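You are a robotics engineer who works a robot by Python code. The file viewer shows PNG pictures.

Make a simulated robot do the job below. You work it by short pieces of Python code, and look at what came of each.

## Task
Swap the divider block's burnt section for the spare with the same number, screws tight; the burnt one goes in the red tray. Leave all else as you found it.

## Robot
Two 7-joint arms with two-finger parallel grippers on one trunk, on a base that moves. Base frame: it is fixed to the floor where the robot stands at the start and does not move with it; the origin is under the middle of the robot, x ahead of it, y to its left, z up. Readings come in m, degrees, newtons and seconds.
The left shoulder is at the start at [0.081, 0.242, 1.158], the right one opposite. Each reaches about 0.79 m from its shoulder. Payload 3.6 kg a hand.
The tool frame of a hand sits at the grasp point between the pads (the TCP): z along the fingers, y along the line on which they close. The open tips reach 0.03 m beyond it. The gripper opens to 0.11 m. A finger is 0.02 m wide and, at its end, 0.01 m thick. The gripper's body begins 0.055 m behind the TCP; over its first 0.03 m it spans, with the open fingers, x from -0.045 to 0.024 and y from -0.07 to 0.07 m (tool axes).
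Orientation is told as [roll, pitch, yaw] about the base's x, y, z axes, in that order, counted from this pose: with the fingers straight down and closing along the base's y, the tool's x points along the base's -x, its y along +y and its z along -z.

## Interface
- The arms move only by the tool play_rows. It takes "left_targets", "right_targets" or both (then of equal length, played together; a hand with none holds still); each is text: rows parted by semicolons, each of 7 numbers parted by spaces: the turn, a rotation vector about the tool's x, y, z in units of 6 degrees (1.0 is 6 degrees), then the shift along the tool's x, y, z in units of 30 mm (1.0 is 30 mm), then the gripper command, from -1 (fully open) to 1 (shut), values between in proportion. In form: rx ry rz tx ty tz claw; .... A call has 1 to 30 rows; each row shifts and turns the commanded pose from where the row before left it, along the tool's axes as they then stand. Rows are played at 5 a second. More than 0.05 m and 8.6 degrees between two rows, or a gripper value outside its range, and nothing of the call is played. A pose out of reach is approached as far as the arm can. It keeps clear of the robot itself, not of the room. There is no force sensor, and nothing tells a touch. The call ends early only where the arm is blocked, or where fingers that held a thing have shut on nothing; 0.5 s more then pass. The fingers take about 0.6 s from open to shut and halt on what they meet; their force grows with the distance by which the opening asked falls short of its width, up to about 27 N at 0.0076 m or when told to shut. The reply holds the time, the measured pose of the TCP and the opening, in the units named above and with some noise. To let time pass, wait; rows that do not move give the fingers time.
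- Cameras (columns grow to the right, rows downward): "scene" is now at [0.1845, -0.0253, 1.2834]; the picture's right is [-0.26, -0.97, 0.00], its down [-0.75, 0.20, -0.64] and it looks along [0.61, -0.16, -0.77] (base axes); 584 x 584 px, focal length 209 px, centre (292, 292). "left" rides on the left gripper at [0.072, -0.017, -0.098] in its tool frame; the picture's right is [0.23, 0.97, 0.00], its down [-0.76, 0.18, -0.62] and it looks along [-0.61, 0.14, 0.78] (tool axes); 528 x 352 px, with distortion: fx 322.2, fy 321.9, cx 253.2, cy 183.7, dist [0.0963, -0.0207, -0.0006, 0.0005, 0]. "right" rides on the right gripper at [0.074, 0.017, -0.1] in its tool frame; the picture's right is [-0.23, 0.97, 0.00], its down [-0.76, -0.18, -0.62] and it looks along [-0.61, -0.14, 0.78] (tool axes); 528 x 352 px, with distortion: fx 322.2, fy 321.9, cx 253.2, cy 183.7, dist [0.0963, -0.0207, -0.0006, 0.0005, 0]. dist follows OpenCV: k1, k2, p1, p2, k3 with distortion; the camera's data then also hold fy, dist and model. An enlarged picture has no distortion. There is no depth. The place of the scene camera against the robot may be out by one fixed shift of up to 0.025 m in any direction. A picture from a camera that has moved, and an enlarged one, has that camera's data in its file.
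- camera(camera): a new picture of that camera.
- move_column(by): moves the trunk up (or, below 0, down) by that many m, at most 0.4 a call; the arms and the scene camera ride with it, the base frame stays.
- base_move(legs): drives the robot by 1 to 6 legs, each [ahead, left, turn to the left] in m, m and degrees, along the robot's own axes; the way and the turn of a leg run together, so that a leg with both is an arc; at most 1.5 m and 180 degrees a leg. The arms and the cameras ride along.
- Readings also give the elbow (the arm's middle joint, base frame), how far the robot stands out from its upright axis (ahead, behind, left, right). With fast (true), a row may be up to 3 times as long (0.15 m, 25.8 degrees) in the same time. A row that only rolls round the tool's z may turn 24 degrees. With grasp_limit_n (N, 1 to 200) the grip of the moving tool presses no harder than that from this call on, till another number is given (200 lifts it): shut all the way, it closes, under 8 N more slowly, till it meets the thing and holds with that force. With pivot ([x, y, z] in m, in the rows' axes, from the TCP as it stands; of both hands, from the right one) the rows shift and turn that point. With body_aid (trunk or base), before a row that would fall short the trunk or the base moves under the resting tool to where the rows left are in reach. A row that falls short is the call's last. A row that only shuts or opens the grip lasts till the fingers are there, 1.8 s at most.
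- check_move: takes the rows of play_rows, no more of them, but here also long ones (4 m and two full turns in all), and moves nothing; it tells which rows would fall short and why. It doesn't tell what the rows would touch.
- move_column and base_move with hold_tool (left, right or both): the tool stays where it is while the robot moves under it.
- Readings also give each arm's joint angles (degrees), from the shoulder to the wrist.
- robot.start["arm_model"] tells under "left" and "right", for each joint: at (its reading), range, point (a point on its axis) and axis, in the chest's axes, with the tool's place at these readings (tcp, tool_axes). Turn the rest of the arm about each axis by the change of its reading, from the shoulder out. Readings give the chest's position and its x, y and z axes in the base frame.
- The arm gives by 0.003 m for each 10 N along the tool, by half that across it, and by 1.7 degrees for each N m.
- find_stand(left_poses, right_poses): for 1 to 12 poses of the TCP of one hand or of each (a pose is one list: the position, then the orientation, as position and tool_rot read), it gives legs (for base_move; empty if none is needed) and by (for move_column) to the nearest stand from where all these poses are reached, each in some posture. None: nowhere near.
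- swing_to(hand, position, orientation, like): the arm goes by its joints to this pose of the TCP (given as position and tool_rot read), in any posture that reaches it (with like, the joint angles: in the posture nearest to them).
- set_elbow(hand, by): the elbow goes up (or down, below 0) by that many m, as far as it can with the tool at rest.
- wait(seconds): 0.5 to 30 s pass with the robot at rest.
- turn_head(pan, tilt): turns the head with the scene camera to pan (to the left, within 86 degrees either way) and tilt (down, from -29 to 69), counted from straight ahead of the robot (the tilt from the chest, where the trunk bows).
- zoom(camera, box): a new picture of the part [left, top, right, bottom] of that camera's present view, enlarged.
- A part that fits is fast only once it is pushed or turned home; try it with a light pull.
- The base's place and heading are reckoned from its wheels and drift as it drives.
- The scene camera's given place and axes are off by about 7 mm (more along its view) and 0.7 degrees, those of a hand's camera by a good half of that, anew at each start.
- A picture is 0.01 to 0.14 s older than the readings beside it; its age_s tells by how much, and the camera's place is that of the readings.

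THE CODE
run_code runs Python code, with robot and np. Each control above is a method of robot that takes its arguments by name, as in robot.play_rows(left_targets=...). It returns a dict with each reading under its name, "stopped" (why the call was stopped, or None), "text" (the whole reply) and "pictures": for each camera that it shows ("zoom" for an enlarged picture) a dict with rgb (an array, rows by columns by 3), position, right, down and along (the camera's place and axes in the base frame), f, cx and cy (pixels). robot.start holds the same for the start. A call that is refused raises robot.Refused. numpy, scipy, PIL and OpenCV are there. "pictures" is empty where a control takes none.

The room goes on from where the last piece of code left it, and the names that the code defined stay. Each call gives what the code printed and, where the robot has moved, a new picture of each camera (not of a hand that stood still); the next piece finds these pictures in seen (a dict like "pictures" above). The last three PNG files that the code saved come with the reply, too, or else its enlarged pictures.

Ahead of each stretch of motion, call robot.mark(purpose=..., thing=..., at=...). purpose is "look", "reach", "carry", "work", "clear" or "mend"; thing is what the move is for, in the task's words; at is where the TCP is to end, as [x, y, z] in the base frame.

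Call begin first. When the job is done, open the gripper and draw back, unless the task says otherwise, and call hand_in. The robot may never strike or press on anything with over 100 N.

Request:
begin()

```text
The code runs in /workdir/runs/start0.
time_s: 0.0
left_position: [0.3401, 0.0768, 1.1138]
left_tool_rot: [0.0, -0.1, 0.1]
left_grip_width: 0.1102
left_joint angles: [135.9, 28.7, -96.5, 122.8, 153.4, -100.0, 121.1]
left_elbow: [0.3166, 0.3676, 1.3262]
right_position: [0.3793, -0.2873, 1.0473]
right_tool_rot: [0.0, 0.0, 0.1]
right_grip_width: 0.1099
right_joint angles: [105.9, 68.7, -79.5, 129.3, -122.4, 126.0, -162.5]
right_elbow: [0.2224, -0.5215, 1.1773]
trunk travel left (down, up): [-0.274, 0.489]
robot x, y, heading: [0.0023, -0.0028, 0.1]
stands out: [0.434, 0.326, 0.427, 0.589]
chest position: [0.0631, -0.0013, 1.1617]
chest axes: [[0.9851, 0.0, -0.172], [0.0, 1.0, 0.0001], [0.172, -0.0001, 0.9851]]
head pan, tilt: [-15.0, 50.5]
at 0 s; pictures: scene, right, left
```

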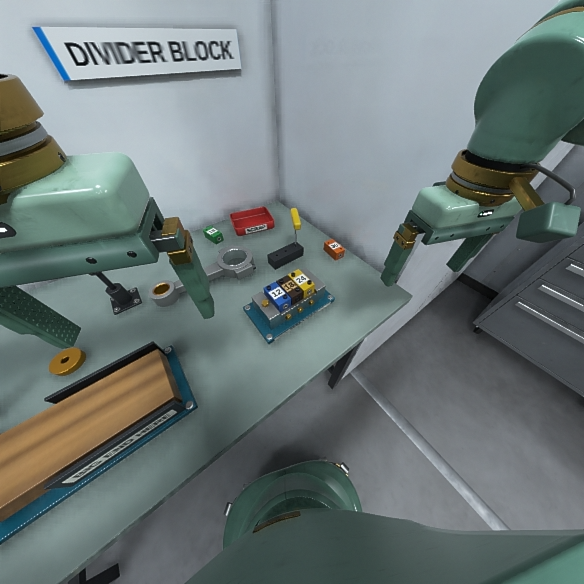

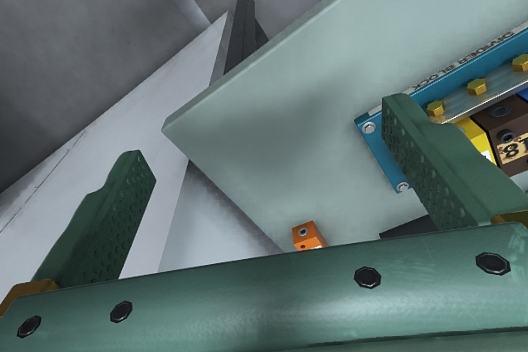

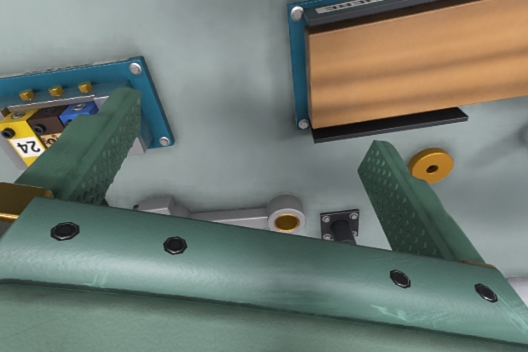

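```python
from PIL import Image
import cv2
def save(p,name):
    Image.fromarray(p['rgb'] if isinstance(p,dict) else p).save(name)
def Z(cam,box,name):
    r=robot.zoom(camera=cam,box=box)
    p=r['pictures']['zoom']; save(p,name); return p
z1=Z('scene',[235,255,345,365],'z1.png')
z2=Z('scene',[190,180,360,290],'z2.png')
z3=Z('scene',[255,262,320,327],'z3.png')
print({k:v for k,v in z1.items() if k!='rgb'}, z1['rgb'].shape)
print(robot.start.keys())
print(robot.start['arm_model'])
```

```text
{'position': array([ 0.1845, -0.0253,  1.2834]), 'right': array([-0.2583, -0.9661,  0.    ]), 'down': array([-0.7461,  0.1995, -0.6353]), 'along': array([ 0.6137, -0.1641, -0.7723]), 'f': 1109.1, 'cx': 302.6, 'cy': 196.4, 'age_s': 0.087} (584, 584, 3)
dict_keys(['stopped', 'text', 'time_s', 'left_position', 'left_tool_rot', 'left_grip_width', 'left_joint angles', 'left_elbow', 'right_position', 'right_tool_rot', 'right_grip_width', 'right_joint angles', 'right_elbow', 'trunk travel left (down, up)', 'robot x, y, heading', 'stands out', 'chest position', 'chest axes', 'head pan, tilt', 'pictures', 'arm_model'])
{'left': {'at': [135.86, 28.71, -96.49, 122.83, 153.44, -99.97, 121.1], 'range': [[-66.0, 170.0], [-23.0, 147.0], [-147.0, 147.0], [2.0, 144.0], [-164.0, 164.0], [-164.0, 164.0], [-172.0, 172.0]], 'point': [[0.0194, 0.1738, 0.0002], [0.0194, 0.2418, 0.0002], [0.0765, 0.2868, 0.0591], [0.2219, 0.3663, 0.2043], [0.2449, 0.2728, 0.2129], [0.2481, 0.0784, 0.1896], [0.2576, 0.0784, 0.1354]], 'axis': [[0.0, -1.0, 0.0001], [-0.718, 0.0001, 0.696], [-0.6105, -0.4805, -0.6297], [0.6756, 0.099, -0.7306], [-0.0164, 0.9927, 0.1194], [-0.8169, 0.4464, 0.3652], [-0.1719, -0.0001, 0.9851]], 'slides': [False, False, False, False, False, False, False], 'tcp': [0.2808, 0.0784, 0.0024], 'tool_axes':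 [[-0.9851, -0.0011, -0.1719], [-0.0011, 1.0, -0.0001], [0.1719, 0.0001, -0.9851]]}, 'right': {'at': [105.86, 68.72, -79.5, 129.31, -122.42, 125.99, -162.52], 'range': [[-66.0, 170.0], [-23.0, 147.0], [-147.0, 147.0], [2.0, 144.0], [-164.0, 164.0], [-164.0, 164.0], [-172.0, 172.0]], 'point': [[0.0194, -0.1736, 0.0002], [0.0194, -0.2416, 0.0002], [0.052, -0.3288, 0.0095], [0.1525, -0.5219, 0.0437], [0.2146, -0.4565, 0.0784], [0.2973, -0.2868, 0.1306], [0.3068, -0.2868, 0.0764]], 'axis': [[0.0, -1.0, 0.0001], [0.2738, -0.0001, -0.9618], [0.349, -0.9318, 0.0994], [-0.4325, -0.066, 0.8992], [0.4222, 0.8664, 0.2667], [-0.1704, 0.8258, -0.5376], [0.1717, -0.0003, -0.9852]], 'slides': [False, False, False, False, False, False, False], 'tcp': [0.33, -0.2869, -0.0566], 'tool_axes': [[-0.9852, -0.0001, -0.1717], [-0.0001, 1.0, -0.0003], [0.1717, -0.0003, -0.9852]]}}
at 0 s; pictures: z1.png, z2.png, z3.png
```

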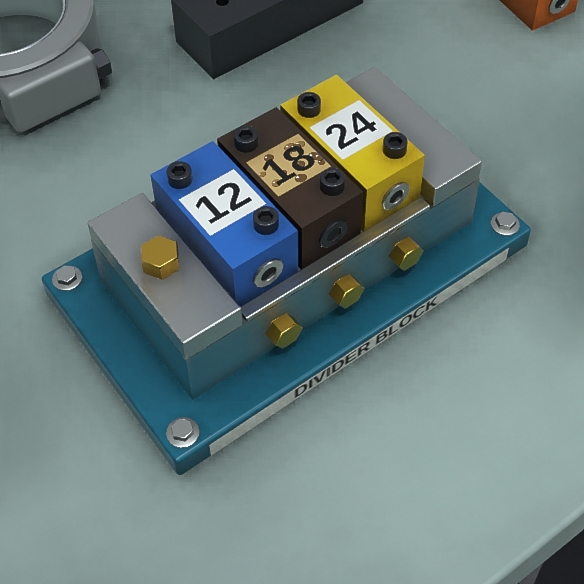

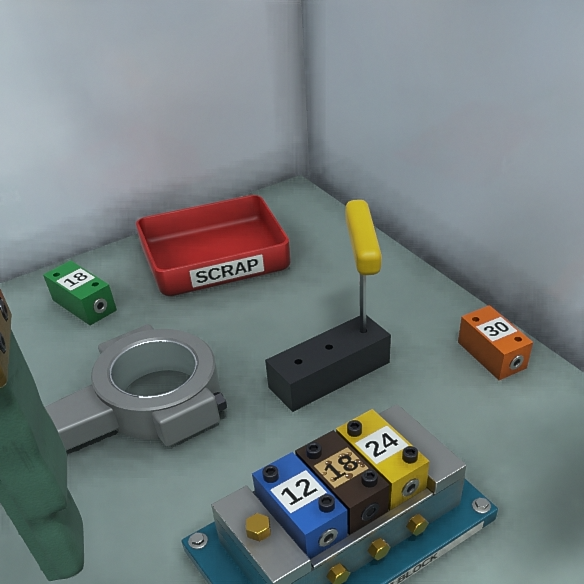

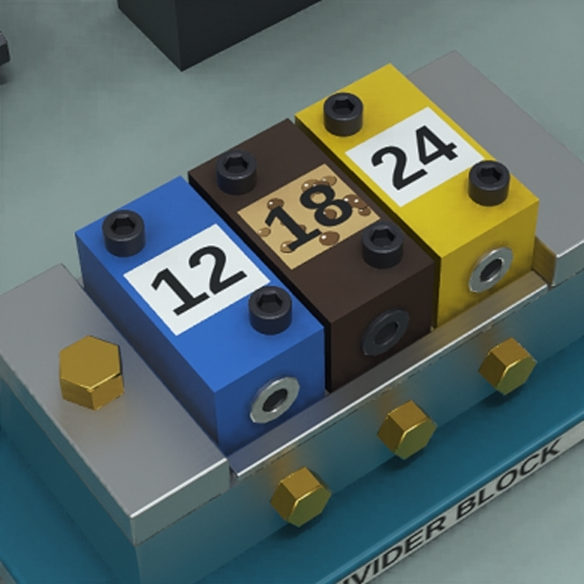

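```python
z4=Z('scene',[255,200,325,270],'z1.png')
z5=Z('scene',[195,215,235,255],'z2.png')
z6=Z('scene',[0,180,300,480],'z3.png')
print(robot.start['pictures']['scene'].keys())
for c in ['scene','left','right']:
    print(c,{k:v for k,v in robot.start['pictures'][c].items() if k!='rgb'})
```

```text
dict_keys(['position', 'right', 'down', 'along', 'f', 'cx', 'cy', 'age_s', 'rgb'])
scene {'position': array([ 0.1845, -0.0253,  1.2834]), 'right': array([-0.2583, -0.9661,  0.    ]), 'down': array([-0.7461,  0.1995, -0.6353]), 'along': array([ 0.6137, -0.1641, -0.7723]), 'f': 208.9, 'cx': 292.0, 'cy': 292.0, 'age_s': 0.087}
left {'position': array([0.2666, 0.0609, 1.2126]), 'right': array([-2.293e-01,  9.734e-01, -4.000e-04]), 'down': array([0.7611, 0.1796, 0.6233]), 'along': array([ 0.6068,  0.1426, -0.782 ]), 'f': 322.2, 'cx': 253.2, 'cy': 183.7, 'fy': 321.9, 'dist': array([ 0.0963, -0.0207, -0.0006,  0.0005,  0.    ]), 'model': 'radial', 'age_s': 0.093}
right {'position': array([ 0.3052, -0.2699,  1.149 ]), 'right': array([ 2.261e-01,  9.741e-01, -6.000e-04]), 'down': array([ 0.7619, -0.1765,  0.6231]), 'along': array([ 0.6069, -0.1414, -0.7821]), 'f': 322.2, 'cx': 253.2, 'cy': 183.7, 'fy': 321.9, 'dist': array([ 0.0963, -0.0207, -0.0006,  0.0005,  0.    ]), 'model': 'radial', 'age_s': 0.079}
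at 0 s; pictures: z1.png, z2.png, z3.png
```

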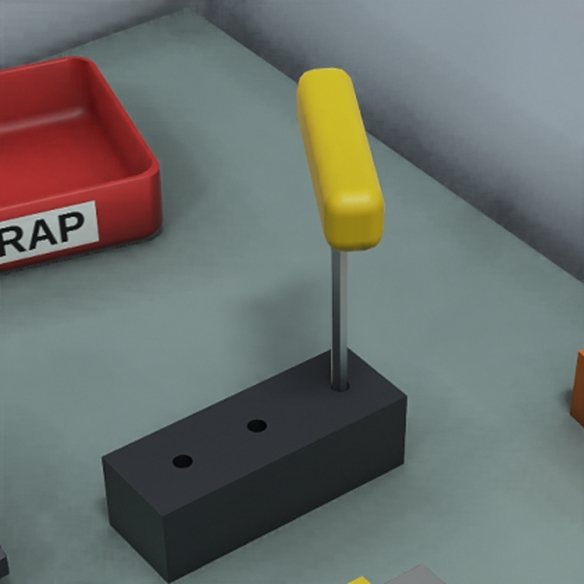

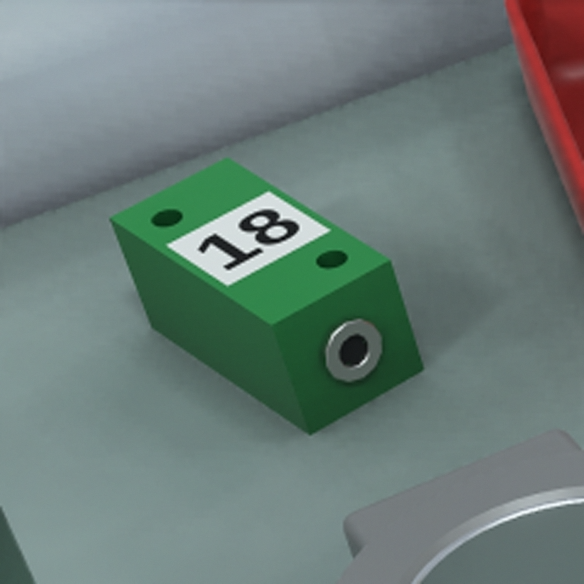

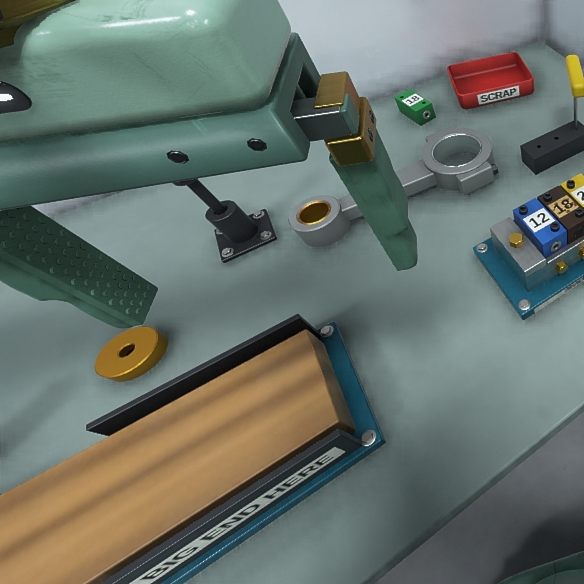

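```python
zl=Z('left',[0,40,200,173],'z1.png')
zr=Z('right',[340,20,528,200],'z2.png')
zr2=Z('right',[270,190,450,280],'z3.png')
for p in (zl,zr,zr2): print({k:v for k,v in p.items() if k!='rgb'},p['rgb'].shape)
```

```text
{'position': array([0.2666, 0.0609, 1.2126]), 'right': array([-2.293e-01,  9.734e-01, -4.000e-04]), 'down': array([0.7611, 0.1796, 0.6233]), 'along': array([ 0.6068,  0.1426, -0.782 ]), 'f': 871.9, 'cx': 661.9, 'cy': 381.4, 'age_s': 0.093} (354, 528, 3)
{'position': array([ 0.3052, -0.2699,  1.149 ]), 'right': array([ 2.261e-01,  9.741e-01, -6.000e-04]), 'down': array([ 0.7619, -0.1765,  0.6231]), 'along': array([ 0.6069, -0.1414, -0.7821]), 'f': 650.5, 'cx': -11.4, 'cy': 321.4, 'age_s': 0.079} (354, 528, 3)
{'position': array([ 0.3052, -0.2699,  1.149 ]), 'right': array([ 2.261e-01,  9.741e-01, -6.000e-04]), 'down': array([ 0.7619, -0.1765,  0.6231]), 'along': array([ 0.6069, -0.1414, -0.7821]), 'f': 977.1, 'cx': -50.5, 'cy': 22.6, 'age_s': 0.079} (354, 528, 3)
at 0 s; pictures: z1.png, z2.png, z3.png
```

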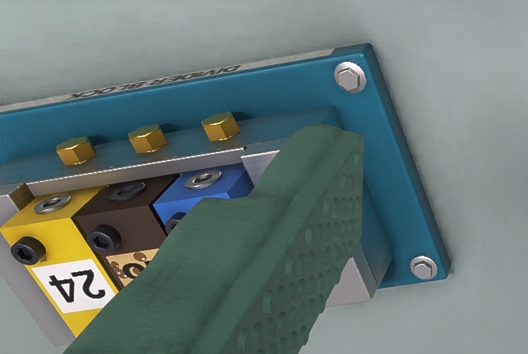

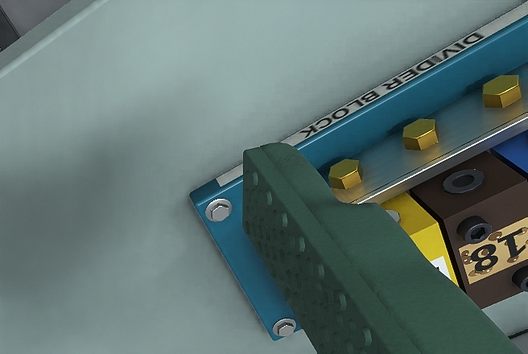

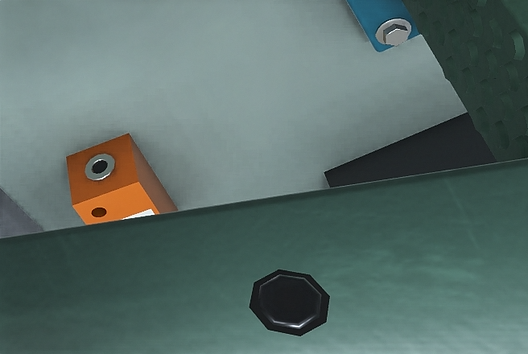

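```python
def ray(p,u,v):
    if 'dist' in p:
        K=np.array([[p['f'],0,p['cx']],[0,p['fy'],p['cy']],[0,0,1]])
        x,y=cv2.undistortPoints(np.array([[[u,v]]],float),K,np.array(p['dist']))[0,0]
    else:
        x=(u-p['cx'])/p['f']; y=(v-p['cy'])/p['f']
    d=p['along']+x*p['right']+y*p['down']
    return np.array(p['position']),d/np.linalg.norm(d)
def tri(*obs):
    A=np.zeros((3,3));b=np.zeros(3);rs=[]
    for p,u,v in obs:
        o,d=ray(p,u,v);M=np.eye(3)-np.outer(d,d);A+=M;b+=M@o;rs.append((o,M))
    X=np.linalg.solve(A,b)
    return X,[round(float(np.linalg.norm(M@(X-o))*1000),1) for o,M in rs]
def onz(p,u,v,z):
    o,d=ray(p,u,v);return o+d*(z-o[2])/d[2]
def proj(p,X):
    q=np.array(X)-p['position'];x=q@p['right']/(q@p['along']);y=q@p['down']/(q@p['along'])
    if 'dist' in p:
        k1,k2,p1,p2,k3=p['dist'];r2=x*x+y*y;s=1+k1*r2+k2*r2*r2
        x,y=x*s+2*p1*x*y+p2*(r2+2*x*x),y*s+p1*(r2+2*y*y)+2*p2*x*y
        return np.array([p['f']*x+p['cx'],p['fy']*y+p['cy']])
    return np.array([p['f']*x+p['cx'],p['f']*y+p['cy']])
np.set_printoptions(precision=4,suppress=True,linewidth=160)
print('bolt FL',tri((z1,182,429),(zl,348,77)))
print('bolt BL',tri((z1,66,276),(zl,423,268)))
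print('bolt FR',tri((z1,506,221),(zr,217,210)))
print('screw18 front',tri((z1,333,178),(zl,101,241),(zr,477,233)))
print('screw18 front LR',tri((zl,101,241),(zr,477,233)))
print('port18',tri((z1,333,234),(zl,126,191),(zr,462,181)))
print('port18 LR',tri((zl,126,191),(zr,462,181)))
print('screw24 front',tri((z1,395,141),(zl,25,252)))
print('orange port',tri((z2,517,362),(zr2,99,167)))
```

```text
bolt FL (array([ 0.415 , -0.0342,  0.8576]), [2.1, 2.1])
bolt BL (array([0.4904, 0.003 , 0.8755]), [0.8, 0.8])
bolt FR (array([ 0.4721, -0.1999,  0.8768]), [2.8, 2.8])
screw18 front (array([ 0.4773, -0.1124,  0.9229]), [4.5, 4.6, 2.9])
screw18 front LR (array([ 0.4787, -0.1095,  0.921 ]), [2.7, 2.7])
port18 (array([ 0.4647, -0.1098,  0.9029]), [3.9, 3.3, 3.1])
port18 LR (array([ 0.4662, -0.1074,  0.9018]), [2.2, 2.2])
screw24 front (array([ 0.511 , -0.1576,  0.8946]), [3.1, 3.1])
orange port (array([ 0.5906, -0.2769,  0.8895]), [1.3, 1.3])
at 0 s; pictures: none, as the robot has not moved
```

```python
S0=robot.start['pictures']['scene'];L0=robot.start['pictures']['left'];R0=robot.start['pictures']['right']
zt=0.862
for n,(u,v) in dict(corner=(279,199),frontright=(410,296),front2=(200,463),front3=(60,582),back=(185,233)).items(): print(n,onz(S0,u,v,zt))
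for n,(u,v) in dict(w1=(352,372),w2=(458,277),cab=(475,328),cab2=(583,403)).items(): print(n,onz(S0,u,v,0))
print('table corner',tri((S0,410,296),(R0,162,126)))
for n,(u,v) in dict(FL=(182,429),BL=(66,276),FR=(506,221)).items(): print(n,onz(z1,u,v,0.875))
for n,(u,v) in dict(s12b=(122,225),s12f=(269,301),s18b=(236,165),s18f=(382,237),s24b=(343,106),s24f=(490,175)).items(): print(n,onz(z3,u,v,0.925))
for n,(u,v) in dict(hb1=(170,582),hb2=(404,462),hb3=(109,522)).items(): print(n,onz(z4,u,v,zt))
for n,(u,v) in dict(g1=(310,434),g2=(424,369),g3=(153,328)).items(): print(n,onz(z5,u,v,zt))
for n,(u,v) in dict(t1=(165,296),t2=(290,268)).items(): print(n,onz(z2,u,v,zt))
za=Z('scene',[292,0,584,292],'z1.png')
zb=Z('scene',[292,200,584,492],'z2.png')
```

```text
corner [ 1.0127 -0.1913  0.862 ]
frontright [ 0.4281 -0.4045  0.862 ]
front2 [0.2226 0.1132 0.862 ]
front3 [0.1501 0.2768 0.862 ]
back [0.8645 0.1697 0.862 ]
w1 [ 0.5052 -0.4868  0.    ]
w2 [ 1.0005 -1.6963  0.    ]
cab [ 0.5612 -1.4459  0.    ]
cab2 [ 0.0197 -1.6487  0.    ]
table corner (array([ 0.4201, -0.3834,  0.8858]), [5.2, 5.2])
FL [ 0.4034 -0.0331  0.875 ]
BL [0.4917 0.0028 0.875 ]
FR [ 0.47   -0.2002  0.875 ]
s12b [ 0.497  -0.0539  0.925 ]
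s12f [ 0.4637 -0.0839  0.925 ]
s18b [ 0.5096 -0.0864  0.925 ]
s18f [ 0.4763 -0.1162  0.925 ]
s24b [ 0.523  -0.1187  0.925 ]
s24f [ 0.4893 -0.1489  0.925 ]
hb1 [ 0.6113 -0.0902  0.862 ]
hb2 [ 0.6502 -0.1859  0.862 ]
hb3 [ 0.6464 -0.0756  0.862 ]
g1 [0.772  0.0693 0.862 ]
g2 [0.7892 0.0438 0.862 ]
g3 [0.8206 0.1025 0.862 ]
t1 [ 0.7999 -0.0028  0.862 ]
t2 [ 0.8147 -0.1303  0.862 ]
at 0 s; pictures: z1.png, z2.png
```

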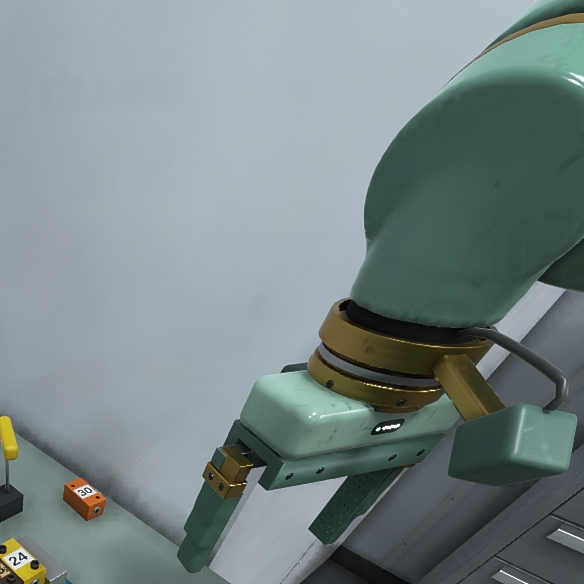

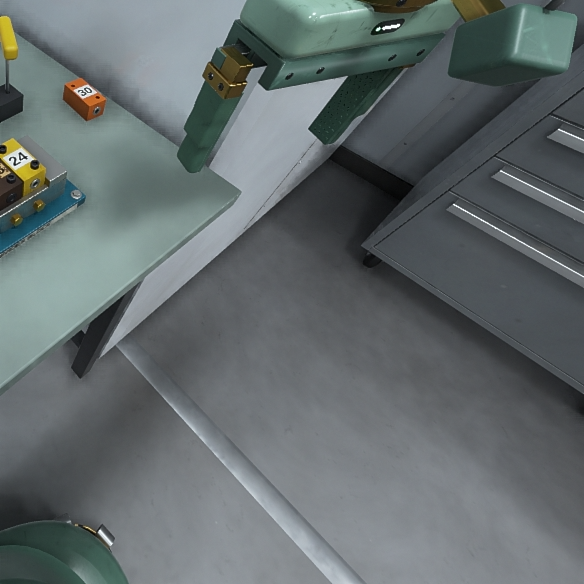

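```python
def vplane(p,a,b):
    o,d1=ray(p,*a);_,d2=ray(p,*b)
    return o[:2],d1[:2]/np.linalg.norm(d1[:2]),d2[:2]/np.linalg.norm(d2[:2])
print(vplane(zb,(211,165),(243,98)),vplane(R0,(188,163),(160,268)))
o1,d1,_=vplane(zb,(243,98),(211,165));o2,d2,_=vplane(R0,(160,268),(188,163))
t=np.linalg.solve(np.c_[d1,-d2],o2-o1);print('wall corner',o1+t[0]*d1)
def fs(**k):
    try:
        r=robot.find_stand(**k);print(r['text'])
    except Exception as e: print('ERR',e)
Lp=[[0.49,-0.10,0.91,0,0,-68],[0.635,-0.11,0.91,0,0,-68],[0.805,0.073,0.88,0,0,-68],[0.85,-0.05,0.89,0,0,-68]]
Rp=[[0.655,-0.165,1.0,0,0,20],[0.655,-0.165,1.06,0,0,20],[0.49,-0.10,1.04,0,0,20]]
fs(left_poses=Lp,right_poses=Rp)
fs(left_poses=Lp[:2],right_poses=Rp)
fs(left_poses=Lp)
fs(right_poses=Lp)
fs(left_poses=Rp)
fs(right_poses=Rp)
fs(left_poses=Rp,right_poses=Lp)
```

```text
(array([ 0.1845, -0.0253]), array([ 0.6162, -0.7876]), array([ 0.6268, -0.7792])) (array([ 0.3052, -0.2699]), array([ 0.8435, -0.5372]), array([ 0.8464, -0.5326]))
wall corner [ 0.4592 -0.3668]
legs: None
by: None
legs: [[0.15, -0.075, 0.0]]
by: 0.0
legs: [[0.15, -0.075, 0.0], [0.0, 0.0, -30.0]]
by: 0.0
legs: [[0.15, 0.0, 0.0], [0.0, 0.0, 90.0]]
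by: 0.1
legs: [[0.15, -0.225, 0.0]]
by: 0.0
legs: [[0.15, -0.075, 0.0]]
by: 0.0
legs: None
by: None
at 0 s; pictures: scene
```

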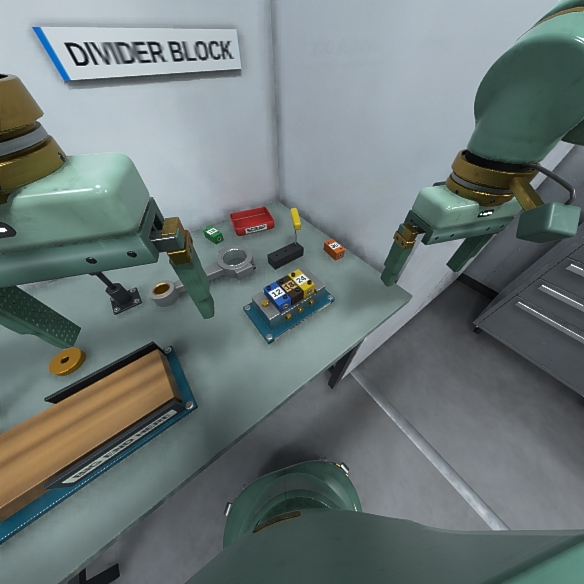

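```python
for i in range(4):
    r=robot.camera(camera='left'); print(r['left_position'],r['left_tool_rot'],r['left_grip_width'],r['left_joint angles'],r['pictures']['left']['position'],r['pictures']['left']['along'],r['time_s'])
print(r['text'])
r=robot.check_move(left_targets="0 0 0 -3 0 0 -1; 0 0 0 -10 0 0 -1");print(r['text'])
a1=Z('scene',[238,285,298,345],'z1.png')
a2=Z('scene',[280,262,340,322],'z2.png')
a3=Z('scene',[222,195,282,255],'z3.png')
```

```text
Traceback (most recent call last):
  File "code7", line 3, in <module>
    r=robot.camera(camera='left'); print(r['left_position'],r['left_tool_rot'],r['left_grip_width'],r['left_joint angles'],r['pictures']['left']['position'],r['pictures']['left']['along'],r['time_s'])
                                         ~^^^^^^^^^^^^^^^^^
KeyError: 'left_position'
at 0 s; pictures: none, as the robot has not moved
```

```python
for i in range(3):
    r=robot.camera(camera='left'); print(r.keys(),r['pictures']['left']['position'],r['pictures']['left']['along'])
print(r['text'])
r=robot.check_move(left_targets="0 0 0 -3 0 0 -1; 0 0 0 -10 0 0 -1");print(r['text'],r.keys())
a1=Z('scene',[238,285,298,345],'z1.png')
a2=Z('scene',[280,262,340,322],'z2.png')
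a3=Z('scene',[222,195,282,255],'z3.png')
```

```text
dict_keys(['stopped', 'text', 'taken', 'pictures']) [0.2666 0.0609 1.2126] [ 0.6068  0.1426 -0.782 ]
dict_keys(['stopped', 'text', 'taken', 'pictures']) [0.2666 0.0609 1.2126] [ 0.6068  0.1426 -0.782 ]
dict_keys(['stopped', 'text', 'taken', 'pictures']) [0.2666 0.0609 1.2126] [ 0.6068  0.1426 -0.782 ]
taken
left hand would fall short: row 2 (row 2: the arm is stretched; short by 0.087 m and 0.0 degrees; no clear posture reaches the last pose from here; it does with the base 0.2 m ahead and 0.0 to the left; with body_aid the robot looks for a place from which the rows are in reach) dict_keys(['stopped', 'text', 'left hand would fall short', 'pictures'])
at 0 s; pictures: scene, z1.png, z2.png, z3.png
```

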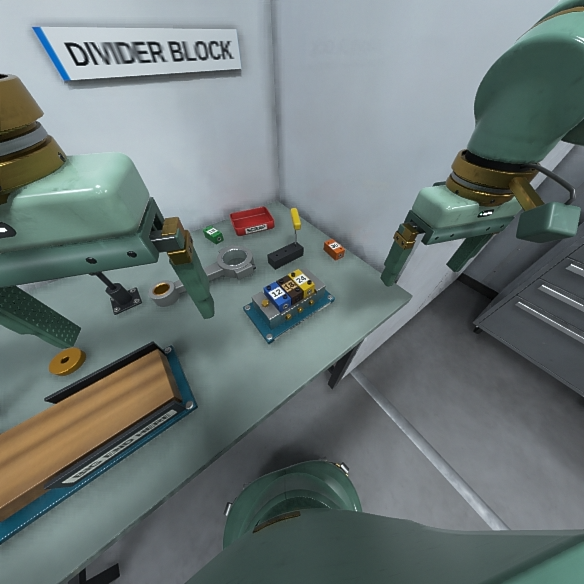

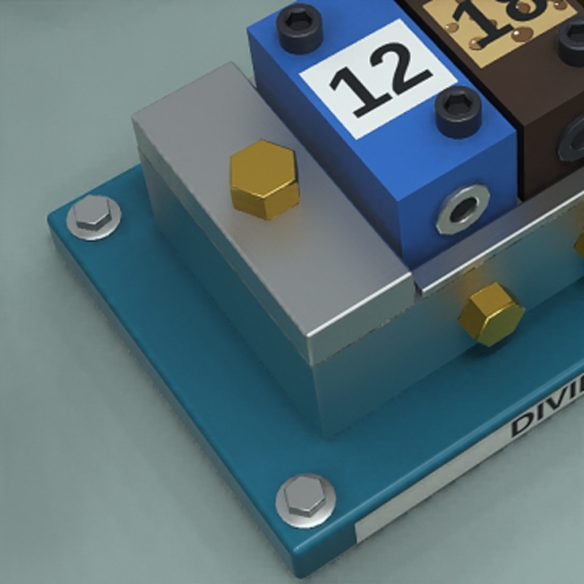

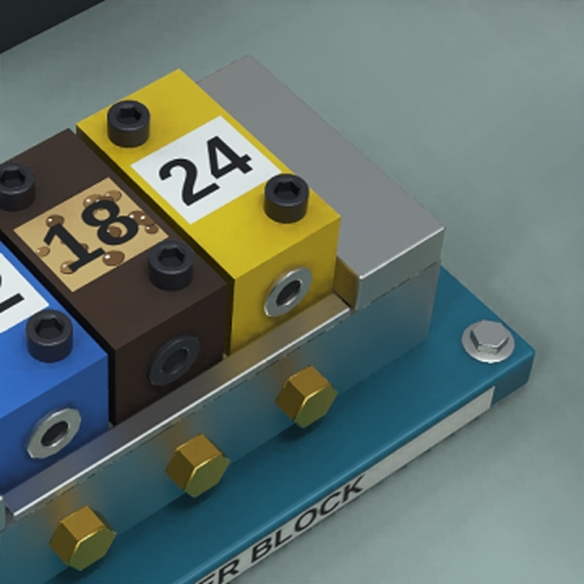

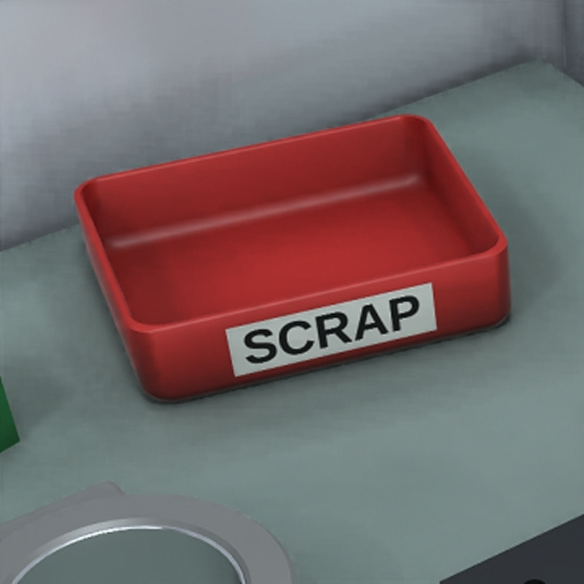

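```python
from scipy.optimize import least_squares
from scipy.spatial.transform import Rotation as Rot
def Rz(a): 
    a=np.radians(a);return np.array([[np.cos(a),-np.sin(a),0],[np.sin(a),np.cos(a),0],[0,0,1]])
def corr(p,e):
    # e: shift (m) and rotvec (rad) in camera axes
    R=np.c_[p['right'],p['down'],p['along']];U,_,Vt=np.linalg.svd(R);R=U@Vt
    R2=R@Rot.from_rotvec(e[3:]).as_matrix()
    q=dict(p);q['position']=p['position']+R@e[:3];q['right'],q['down'],q['along']=R2.T
    return q
P0=dict(x0=.493,y0=-.101,zt=.85,yaw=22,L=.06,W=.034,P=.035,hs=.065,su=.021,sw=.0075,hh=.0065,bu=.047,bw=.09,hb=.014,Bu=.037,Bw=.08,hc=.05,hp=.01,pu=.055,pw=.1)
def bp(m,a,b,h): return np.array([m['x0'],m['y0'],m['zt']])+Rz(m['yaw'])@np.array([a,b,h])
def sec(m,i,fa,fb): return bp(m,fa*m['L']/2,i*m['P']+fb*m['W']/2,m['hs'])
def scr(m,i,s): return bp(m,s*m['su'],i*m['P']+s*m['sw'],m['hs']+m['hh'])
def bolt(m,a,b): return bp(m,a*m['bu'],b*m['bw'],m['hb'])
O=[]
for i,pts in ((1,[(75,232),(183,176),(217,391),(324,325)]),(0,[(187,173),(289,119),(329,322),(433,259)]),(-1,[(294,116),(391,64),(438,256),(538,196)])):
    for (fa,fb),uv in zip([(1,1),(1,-1),(-1,1),(-1,-1)],pts): O.append(('s',z3,uv,lambda m,i=i,fa=fa,fb=fb:sec(m,i,fa,fb)))
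for (i,s),uv in {(1,1):(122,225),(1,-1):(269,301),(0,1):(236,165),(0,-1):(382,237),(-1,1):(343,106),(-1,-1):(490,175)}.items(): O.append(('s',z3,uv,lambda m,i=i,s=s:scr(m,i,s)))
O+=[('s',a1,(93,210),lambda m:bolt(m,1,1)),('s',a1,(304,494),lambda m:bolt(m,-1,1)),('s',a2,(489,336),lambda m:bolt(m,-1,-1)),
('s',a1,(131,117),lambda m:bp(m,m['Bu'],m['Bw'],m['hc'])),('s',a1,(308,337),lambda m:bp(m,-m['Bu'],m['Bw'],m['hc'])),('s',a1,(326,438),lambda m:bp(m,-m['Bu'],m['Bw'],m['hp'])),
('s',a1,(300,581),lambda m:bp(m,-m['pu'],m['pw'],0)),('s',a1,(294,549),lambda m:bp(m,-m['pu'],m['pw'],m['hp'])),('s',a1,(45,215),lambda m:bp(m,m['pu'],m['pw'],m['hp'])),
('s',a2,(445,229),lambda m:bp(m,-m['Bu'],-m['Bw'],m['hc'])),('s',a2,(250,55),lambda m:bp(m,m['Bu'],-m['Bw'],m['hc'])),('s',a2,(537,349),lambda m:bp(m,-m['pu'],-m['pw'],m['hp'])),
('l',zl,(347,78),lambda m:bolt(m,-1,1)),('l',zl,(422,269),lambda m:bolt(m,1,1)),('l',zl,(101,241),lambda m:scr(m,0,-1)),('l',zl,(25,252),lambda m:scr(m,-1,-1)),('l',zl,(71,217),lambda m:sec(m,-1,-1,1)),('l',zl,(150,204),lambda m:sec(m,0,-1,1)),
('r',zr,(217,212),lambda m:bolt(m,-1,-1)),('r',zr,(285,329),lambda m:bolt(m,1,-1)),('r',zr,(477,233),lambda m:scr(m,0,-1)),('r',zr,(442,221),lambda m:sec(m,0,-1,-1)),('r',zr,(472,312),lambda m:sec(m,0,1,-1))]
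keys=list(P0)
def res(x):
    m=dict(zip(keys,x));E=dict(zip('slr',x[len(keys):].reshape(3,6)));r=[]
    for c,p,uv,f in O: r+=list((proj(corr(p,E[c]),f(m))-uv)/1.5)
    for c,(sp,sr) in dict(s=(.008,.5),l=(.003,.3),r=(.003,.3)).items(): r+=list(E[c][:3]/sp)+list(E[c][3:]/np.radians(sr))
    return np.array(r)
s=least_squares(res,np.r_[list(P0.values()),np.zeros(18)],x_scale='jac')
C=np.linalg.inv(s.jac.T@s.jac)
M0=dict(zip(keys,s.x));E0=dict(zip('slr',s.x[len(keys):].reshape(3,6)))
for k,sd in zip(keys,np.sqrt(np.diag(C))): print(k,round(M0[k],4),round(sd,4))
for c in E0: print(c,E0[c][:3]*1000,np.degrees(E0[c][3:]))
print(np.round(s.fun[:-18]*1.5,1))
```

```text
x0 0.4944 0.0039
y0 -0.0978 0.0025
zt 0.8431 0.0055
yaw 22.4139 0.2756
L 0.0578 0.0009
W 0.0307 0.0005
P 0.0323 0.0005
hs 0.073 0.0014
su 0.0197 0.0003
sw 0.0071 0.0002
hh 0.0056 0.0003
bu 0.0466 0.0007
bw 0.0869 0.0012
hb 0.0175 0.001
Bu 0.0362 0.0006
Bw 0.0756 0.0011
hc 0.0558 0.0012
hp 0.0144 0.0009
pu 0.0548 0.0008
pw 0.0956 0.0014
s [-0.1344  2.3241 35.4169] [ 0.2064 -0.5184 -0.295 ]
l [ 1.3874  2.8913 -6.4249] [-0.2014 -0.0752  0.0996]
r [-0.3935 -2.2992  1.7124] [-0.0434 -0.1021  0.0224]
[ 0.4  0.8 -0.5 -0.4 -4.  -0.8 -0.2 -0.4  0.8 -0.3  0.4 -0.6  0.3 -0.6  0.9  0.5  0.4 -0.3 -0.2  0.1  1.1  0.4  0.1  1.8  1.5 -0.   1.3  0.4  0.1 -0.7  0.6
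 -0.5 -0.3  0.7 -1.2  0.1 -0.2  0.9  1.7 -0.4 -0.1 -0.5  0.6 -0.9  0.2  0.6 -1.6  0.4 -0.2  0.1 -0.3  2.   1.2 -1.1  0.  -0.8 -1.3  0.8 -1.1 -1.3  1.5 -0.2
  1.2  0.5 -0.4 -0.3 -0.4  0.4  0.1 -0.5 -1.6  0.4  1.5 -0.2 -0.4  1.3 -0.2 -0.3 -0.2 -1.2 -0.6  0.4]
at 0 s; pictures: none, as the robot has not moved
```

```python
def res(x):
    m=dict(zip(keys,x));E=dict(zip('slr',x[len(keys):].reshape(3,6)));r=[]
    for c,p,uv,f in O: r+=list((proj(corr(p,E[c]),f(m))-uv)/1.2)
    for c,(sp,sr) in dict(s=(np.array([.012,.012,.018]),.5),l=(np.array([.003,.003,.005]),.3),r=(np.array([.003,.003,.005]),.3)).items(): r+=list(E[c][:3]/sp)+list(E[c][3:]/np.radians(sr))
    return np.array(r)
s=least_squares(res,np.r_[list(P0.values()),np.zeros(18)],x_scale='jac')
C=np.linalg.inv(s.jac.T@s.jac)
M0=dict(zip(keys,s.x));E0=dict(zip('slr',s.x[len(keys):].reshape(3,6)))
print({k:(round(M0[k],4),round(sd,4)) for k,sd in zip(keys,np.sqrt(np.diag(C)))})
for c in E0: print(c,E0[c][:3]*1000,np.degrees(E0[c][3:]))
zt=M0['zt'];cs=lambda p:corr(p,E0['s'])
def height(p,uv,X):
    o,d=ray(p,*uv);t=(X[:2]-o[:2])@d[:2]/(d[:2]@d[:2]);return (o+t*d)
hb2=onz(cs(z4),404,462,zt);ht=height(cs(z4),(406,396),hb2);print('holder',hb2,ht)
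for n,uv in dict(fl=(165,514),fr=(406,396),bl=(103,456),br=(342,344),h1=(182,461),h2=(257,426),hk=(340,386)).items(): print(n,onz(cs(z4),*uv,ht[2]))
hk=onz(cs(z4),340,386,ht[2])
print('handle top mid',height(cs(z4),(339,133),hk))
kt=height(cs(z4),(339,133),hk)[2]
print(onz(cs(z4),324,71,kt),onz(cs(z4),355,200,kt))
g1=onz(cs(z5),310,434,zt);gt=height(cs(z5),(274,324),g1);print('green',g1,gt)
G=[onz(cs(z5),*uv,gt[2]) for uv in [(109,219),(229,157),(274,324),(391,260)]];print(np.array(G),np.mean(G,0),np.degrees(np.arctan2(*(G[0]+G[1]-G[2]-G[3])[[1,0]])))
t1=onz(cs(a3),508,325,zt);tt=height(cs(a3),(506,252),t1);print('tray',t1,tt)
T=[onz(cs(a3),*uv,tt[2]) for uv in [(70,181),(425,110),(130,338),(515,252)]];print(np.array(T),np.mean(T,0))
for n,(u,v) in dict(corner=(279,199),frontright=(410,296),front2=(200,463),front3=(60,582),back=(185,233),rodbig=(235,262),rodsmall=(164,295),lamp=(125,300)).items(): 
    X=onz(cs(S0),u,v,zt);print(n,X,Rz(-22.4)@X)
o1,d1,_=vplane(cs(zb),(243,98),(211,165));o2,d2,_=vplane(corr(R0,E0['r']),(160,268),(188,163))
t=np.linalg.solve(np.c_[d1,-d2],o2-o1);X=np.r_[o1+t[0]*d1,0];print('wall corner',X,Rz(-22.4)@X)
```

```text
{'x0': (np.float64(0.4942), np.float64(0.0045)), 'y0': (np.float64(-0.0987), np.float64(0.0025)), 'zt': (np.float64(0.8439), np.float64(0.0063)), 'yaw': (np.float64(22.4751), np.float64(0.2591)), 'L': (np.float64(0.0575), np.float64(0.0009)), 'W': (np.float64(0.0305), np.float64(0.0005)), 'P': (np.float64(0.0321), np.float64(0.0005)), 'hs': (np.float64(0.0725), np.float64(0.0013)), 'su': (np.float64(0.0196), np.float64(0.0003)), 'sw': (np.float64(0.0071), np.float64(0.0002)), 'hh': (np.float64(0.0055), np.float64(0.0002)), 'bu': (np.float64(0.0463), np.float64(0.0007)), 'bw': (np.float64(0.0864), np.float64(0.0013)), 'hb': (np.float64(0.0174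), np.float64(0.0008)), 'Bu': (np.float64(0.0359), np.float64(0.0006)), 'Bw': (np.float64(0.0751), np.float64(0.0011)), 'hc': (np.float64(0.0555), np.float64(0.0011)), 'hp': (np.float64(0.0143), np.float64(0.0007)), 'pu': (np.float64(0.0545), np.float64(0.0008)), 'pw': (np.float64(0.095), np.float64(0.0014))}
s [ 1.1731  2.0347 38.0732] [ 0.2186 -0.5699 -0.3415]
l [-0.2544  2.7028 -6.465 ] [-0.2151 -0.0209  0.0847]
r [ 0.0266 -2.6236  3.4534] [-0.1101 -0.087   0.0431]
holder [ 0.6633 -0.1826  0.8439] [ 0.6634 -0.1822  0.8732]
fl [ 0.6255 -0.0903  0.8732]
fr [ 0.6634 -0.1822  0.8732]
bl [ 0.6586 -0.0759  0.8732]
br [ 0.697  -0.1685  0.8732]
h1 [ 0.6495 -0.1008  0.8732]
h2 [ 0.6608 -0.129   0.8732]
hk [ 0.6744 -0.1617  0.8732]
handle top mid [ 0.6747 -0.1605  0.9684]
[ 0.7113 -0.1653  0.9684] [ 0.6386 -0.1556  0.9684]
green [0.781  0.0676 0.8439] [0.781  0.0672 0.8719]
[[0.8288 0.1011 0.8719]
 [0.8465 0.0758 0.8719]
 [0.781  0.0672 0.8719]
 [0.798  0.0427 0.8719]] [0.8136 0.0717 0.8719] 34.85045548727291
tray [ 0.8223 -0.1257  0.8439] [ 0.8221 -0.127   0.8722]
[[ 0.906   0.0134  0.8722]
 [ 0.9228 -0.1165  0.8722]
 [ 0.8035  0.0005  0.8722]
 [ 0.8214 -0.1299  0.8722]] [ 0.8634 -0.0581  0.8722]
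corner [ 1.0197 -0.1846  0.8439] [ 0.8724 -0.5593  0.8439]
frontright [ 0.4484 -0.3965  0.8439] [ 0.2634 -0.5375  0.8439]
front2 [0.2435 0.1038 0.8439] [0.2646 0.0032 0.8439]
front3 [0.1713 0.262  0.8439] [0.2582 0.177  0.8439]
back [0.8715 0.167  0.8439] [ 0.8694 -0.1777  0.8439]
rodbig [0.6852 0.0169 0.8439] [ 0.64   -0.2455  0.8439]
rodsmall [0.6062 0.2    0.8439] [ 0.6366 -0.0461  0.8439]
lamp [0.6135 0.2915 0.8439] [0.6783 0.0357 0.8439]
wall corner [ 0.51   -0.3991  0.    ] [ 0.3194 -0.5634  0.    ]
at 0 s; pictures: none, as the robot has not moved
```

```python
AM=robot.start['arm_model']
def fk(q,side='left'):
    m=AM[side];R=np.eye(3);t=np.zeros(3);pts=[]
    for i in range(7):
        a=np.array(m['axis'][i]);a/=np.linalg.norm(a);p=np.array(m['point'][i]);pts.append(R@p+t)
        Ri=Rot.from_rotvec(a*np.radians(q[i]-m['at'][i])).as_matrix()
        t=R@(p-Ri@p)+t;R=R@Ri
    return R@np.array(m['tcp'])+t,R@np.array(m['tool_axes']).T,np.array(pts)
st=robot.start
Rc=np.array(st['chest axes']).T;pc=np.array(st['chest position'])
p,R,pts=fk(st['left_joint angles']);print(pc+Rc@p,Rc@R,(Rc@pts.T).T+pc)
for e in (2,10,20,30,40,60,120,130,144):
    q=list(AM['left']['at']);q[3]=e;_,_,pts=fk(q);print(e,np.linalg.norm(pts[5]-pts[1]))
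fs(left_poses=[[0.85,0.35,1.0,0,0,0]])
fs(left_poses=[[0.95,-0.1,1.0,0,0,0]])
fs(left_poses=[[0.863,-0.058,0.885,0,0,7],[0.8136,0.0717,0.88,0,0,-55],[0.674,-0.162,0.975,0,0,-8],[0.479,-0.113,1.04,0,0,0],[0.479,-0.113,1.04,0,0,-150],[0.494,-0.099,0.93,0,0,-68]])
b1=Z('scene',[60,240,160,340],'z1.png')
b2=Z('scene',[190,430,390,584],'z2.png')
```

```text
[0.3405 0.0771 1.116 ] [[-1.     -0.0011  0.0015]
 [-0.0011  1.      0.0005]
 [-0.0015  0.0005 -1.    ]] [[0.0822 0.1725 1.1586]
 [0.0822 0.2405 1.1586]
 [0.1486 0.2855 1.2068]
 [0.3167 0.3649 1.325 ]
 [0.3409 0.2714 1.3295]
 [0.3401 0.077  1.306 ]
 [0.3403 0.0771 1.251 ]]
2 0.6008657558280197
10 0.6027443588899003
20 0.6009699070223564
30 0.5946289704653411
40 0.5837700435233447
60 0.5488644888031472
120 0.35110961589093126
130 0.3071903039914856
144 0.2419542429127852
legs: [[0.15, 0.075, 0.0], [0.0, 0.0, -60.0]]
by: 0.1
legs: [[0.225, -0.15, 0.0], [0.0, 0.0, -60.0]]
by: 0.1
legs: [[0.15, -0.075, 0.0], [0.0, 0.0, -30.0]]
by: 0.0
at 0 s; pictures: scene, z1.png, z2.png
```

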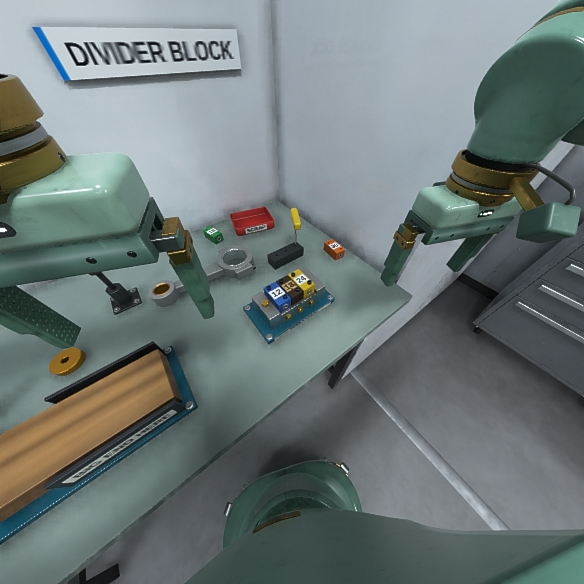

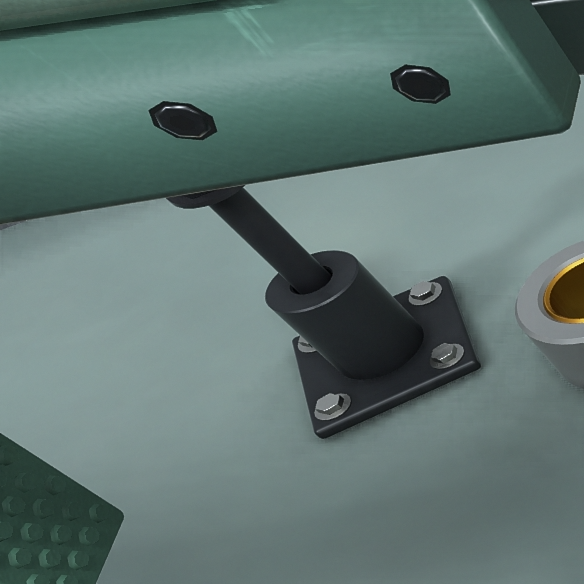

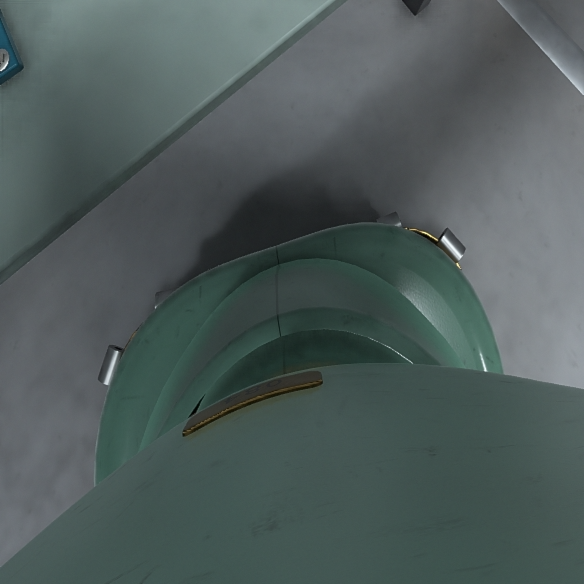

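```python
for u_,w_ in [(0.78,-0.2),(0.82,-0.2),(0.86,-0.2),(0.9,-0.2),(1.0,-0.2),(1.2,-0.2),(0.82,0.1),(0.86,0.1),(0.9,0.1)]:
    X=Rz(22.4)@np.array([u_,w_,0.95])
    r=robot.find_stand(left_poses=[[float(X[0]),float(X[1]),0.95,0,0,22]])
    lg=r['legs'];print(u_,w_,lg,r['by'],None if not lg else (Rz(-22.4)@np.array([lg[0][0],lg[0][1],0]))[0])
```

```text
0.78 -0.2 [[0.15, -0.075, 0.0], [0.0, 0.0, -30.0]] 0.0 0.1101016268155764
0.82 -0.2 [[0.15, -0.075, 0.0], [0.0, 0.0, -30.0]] 0.0 0.1101016268155764
0.86 -0.2 [[0.15, 0.0, 0.0], [0.0, 0.0, -60.0]] 0.0 0.13868190504184696
0.9 -0.2 [[0.15, 0.0, 0.0], [0.0, 0.0, -60.0]] 0.0 0.13868190504184696
1.0 -0.2 [[1.125, -0.525, 0.0], [0.0, 0.0, 15.0]] 0.0 0.8400523402299583
1.2 -0.2 [[1.125, -0.525, 0.0], [0.0, 0.0, 15.0]] -0.1 0.8400523402299583
0.82 0.1 [[0.075, 0.075, 0.0], [0.0, 0.0, -30.0]] 0.0 0.09792123074719404
0.86 0.1 [[0.15, 0.075, 0.0], [0.0, 0.0, -30.0]] 0.1 0.1672621832681175
0.9 0.1 [[0.15, 0.075, 0.0], [0.0, 0.0, -30.0]] 0.1 0.1672621832681175
at 0 s; pictures: scene
```

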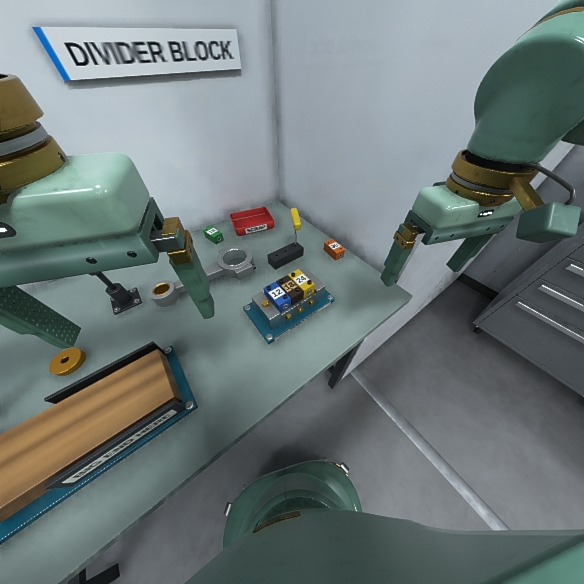

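```python
robot.mark(purpose="reach",thing="hex key",at=[0.674,-0.162,0.975])
r=robot.base_move(legs=[[0.105,0.035,-40.0]]);print(r['text'])
r=robot.turn_head(pan=34,tilt=42);print(r['text'])
last=r
```

```text
time_s: 2.4
left_position: [0.4231, -0.1639, 1.1143]
left_tool_rot: [0.0, 0.1, -40.2]
left_grip_width: 0.1102
left_joint angles: [135.9, 28.7, -96.5, 122.8, 153.5, -100.0, 121.1]
left_elbow: [0.5885, 0.0706, 1.3256]
right_position: [0.2155, -0.4668, 1.0482]
right_tool_rot: [0.0, 0.2, -40.4]
right_grip_width: 0.1099
right_joint angles: [105.9, 68.7, -79.5, 129.3, -122.4, 126.0, -162.6]
right_elbow: [-0.0565, -0.5445, 1.1795]
trunk travel left (down, up): [-0.274, 0.489]
robot x, y, heading: [0.1129, -0.0032, -40.5]
stands out: [0.433, 0.327, 0.427, 0.588]
chest position: [0.16, -0.0435, 1.1597]
chest axes: [[0.7513, -0.6372, -0.1718], [0.6468, 0.7626, -0.0002], [0.1311, -0.111, 0.9851]]
head pan, tilt: [-15.0, 50.5]
time_s: 4.0
left_position: [0.423, -0.164, 1.1142]
left_tool_rot: [0.0, 0.2, -40.2]
left_grip_width: 0.1102
left_joint angles: [135.9, 28.7, -96.5, 122.8, 153.5, -100.0, 121.1]
left_elbow: [0.5903, 0.0692, 1.3252]
right_position: [0.2157, -0.467, 1.048]
right_tool_rot: [0.0, 0.2, -40.4]
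right_grip_width: 0.1099
right_joint angles: [105.9, 68.7, -79.5, 129.3, -122.4, 126.0, -162.6]
right_elbow: [-0.0565, -0.5445, 1.1795]
trunk travel left (down, up): [-0.274, 0.489]
robot x, y, heading: [0.1127, -0.0031, -40.5]
stands out: [0.434, 0.327, 0.427, 0.589]
chest position: [0.1598, -0.0438, 1.1597]
chest axes: [[0.7517, -0.6367, -0.172], [0.6463, 0.7631, 0.0001], [0.1312, -0.1112, 0.9851]]
head pan, tilt: [34.1, 42.0]
at 4 s; pictures: scene, right, left
```

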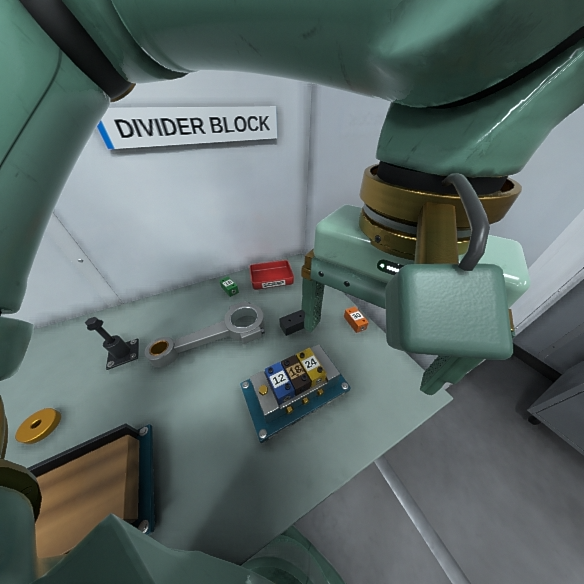

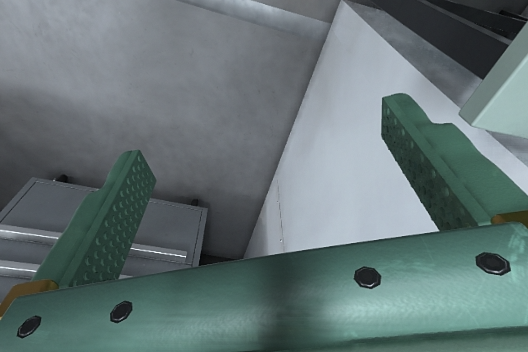

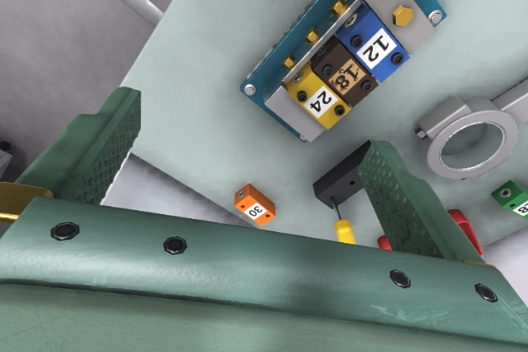

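```python
import time
def mosaic(cam,box=None,k=4):
    # one undistorted sharp picture of a camera's view, put together from enlarged pictures
    p=robot.camera(camera=cam)['pictures'][cam];H,W=p['rgb'].shape[:2]
    if box is None: box=[0,0,W,H]
    l,t,r_,b=[max(0,box[0]),max(0,box[1]),min(W,box[2]),min(H,box[3])]
    tw,th=W/k,H/k
    nx=max(1,int(np.ceil((r_-l-tw)/(tw*0.85)))+1);ny=max(1,int(np.ceil((b-t-th)/(th*0.85)))+1)
    xs=np.linspace(l,r_-tw,nx) if nx>1 else [np.clip((l+r_-tw)/2,0,W-tw)]
    ys=np.linspace(t,b-th,ny) if ny>1 else [np.clip((t+b-th)/2,0,H-th)]
    F=p['f']*k;tiles=[]
    for y in ys:
        for x in xs:
            tiles.append(robot.zoom(camera=cam,box=[int(x),int(y),int(x+tw),int(y+th)])['pictures']['zoom'])
    x0=min(-q['cx']/q['f'] for q in tiles);y0=min(-q['cy']/q['f'] for q in tiles)
    x1=max((q['rgb'].shape[1]-q['cx'])/q['f'] for q in tiles);y1=max((q['rgb'].shape[0]-q['cy'])/q['f'] for q in tiles)
    w,h=int((x1-x0)*F),int((y1-y0)*F);cx,cy=-x0*F,-y0*F
    acc=np.zeros((h,w,3),np.float32);ws=np.zeros((h,w),np.float32)
    for q in tiles:
        s=F/q['f'];A=np.array([[s,0,cx-s*(q['cx']-0.5)],[0,s,cy-s*(q['cy']-0.5)]])
        hh,ww=q['rgb'].shape[:2];wt=np.outer(np.minimum(np.arange(hh),np.arange(hh)[::-1]),np.minimum(np.arange(ww),np.arange(ww)[::-1])).astype(np.float32)
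        wt=cv2.warpAffine(wt,A,(w,h));acc+=cv2.warpAffine(q['rgb'].astype(np.float32),A,(w,h),flags=cv2.INTER_CUBIC,borderMode=cv2.BORDER_REPLICATE)*wt[...,None];ws+=wt
    out={kk:np.array(tiles[0][kk]) for kk in ('position','right','down','along')}
    out.update(f=F,cx=cx,cy=cy,rgb=np.clip(acc/np.maximum(ws,1e-6)[...,None],0,255).astype(np.uint8),cam=cam[0])
    return out
t0=time.time()
V={}
V['l1']=mosaic('left',[225,0,528,250],5);V['s1']=mosaic('scene',[210,250,380,450],6)
print(time.time()-t0,V['l1']['rgb'].shape,V['s1']['rgb'].shape)
save(V['l1'],'z1.png');save(V['s1'],'z2.png')
for k in V: print({a:b for a,b in V[k].items() if a!='rgb'})
print({a:b for a,b in seen['left'].items() if a!='rgb'})
```

```text
17.161041975021362 (1226, 1464, 3) (1203, 1022, 3)
{'position': array([ 0.3556, -0.131 ,  1.2132]), 'right': array([ 0.4539,  0.8911, -0.0014]), 'down': array([ 0.6978, -0.3546,  0.6223]), 'along': array([ 0.5541, -0.2835, -0.7828]), 'f': 1611.0, 'cx': 143.80530863430099, 'cy': 895.7285263030008, 'cam': 'l'}
{'position': array([ 0.2892, -0.0734,  1.2987]), 'right': array([-0.1077, -0.9942, -0.0004]), 'down': array([-0.6659,  0.0724, -0.7425]), 'along': array([ 0.7382, -0.0797, -0.6698]), 'f': 1253.4, 'cx': 494.9565748252872, 'cy': 255.02949634508798, 'cam': 's'}
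{'position': array([ 0.3556, -0.131 ,  1.2132]), 'right': array([ 0.4539,  0.8911, -0.0014]), 'down': array([ 0.6978, -0.3546,  0.6223]), 'along': array([ 0.5541, -0.2835, -0.7828]), 'f': 322.2, 'cx': 253.2, 'cy': 183.7, 'fy': 321.9, 'dist': array([ 0.0963, -0.0207, -0.0006,  0.0005,  0.    ]), 'model': 'radial', 'age_s': 0.083}
at 4 s; pictures: z1.png, z2.png
```

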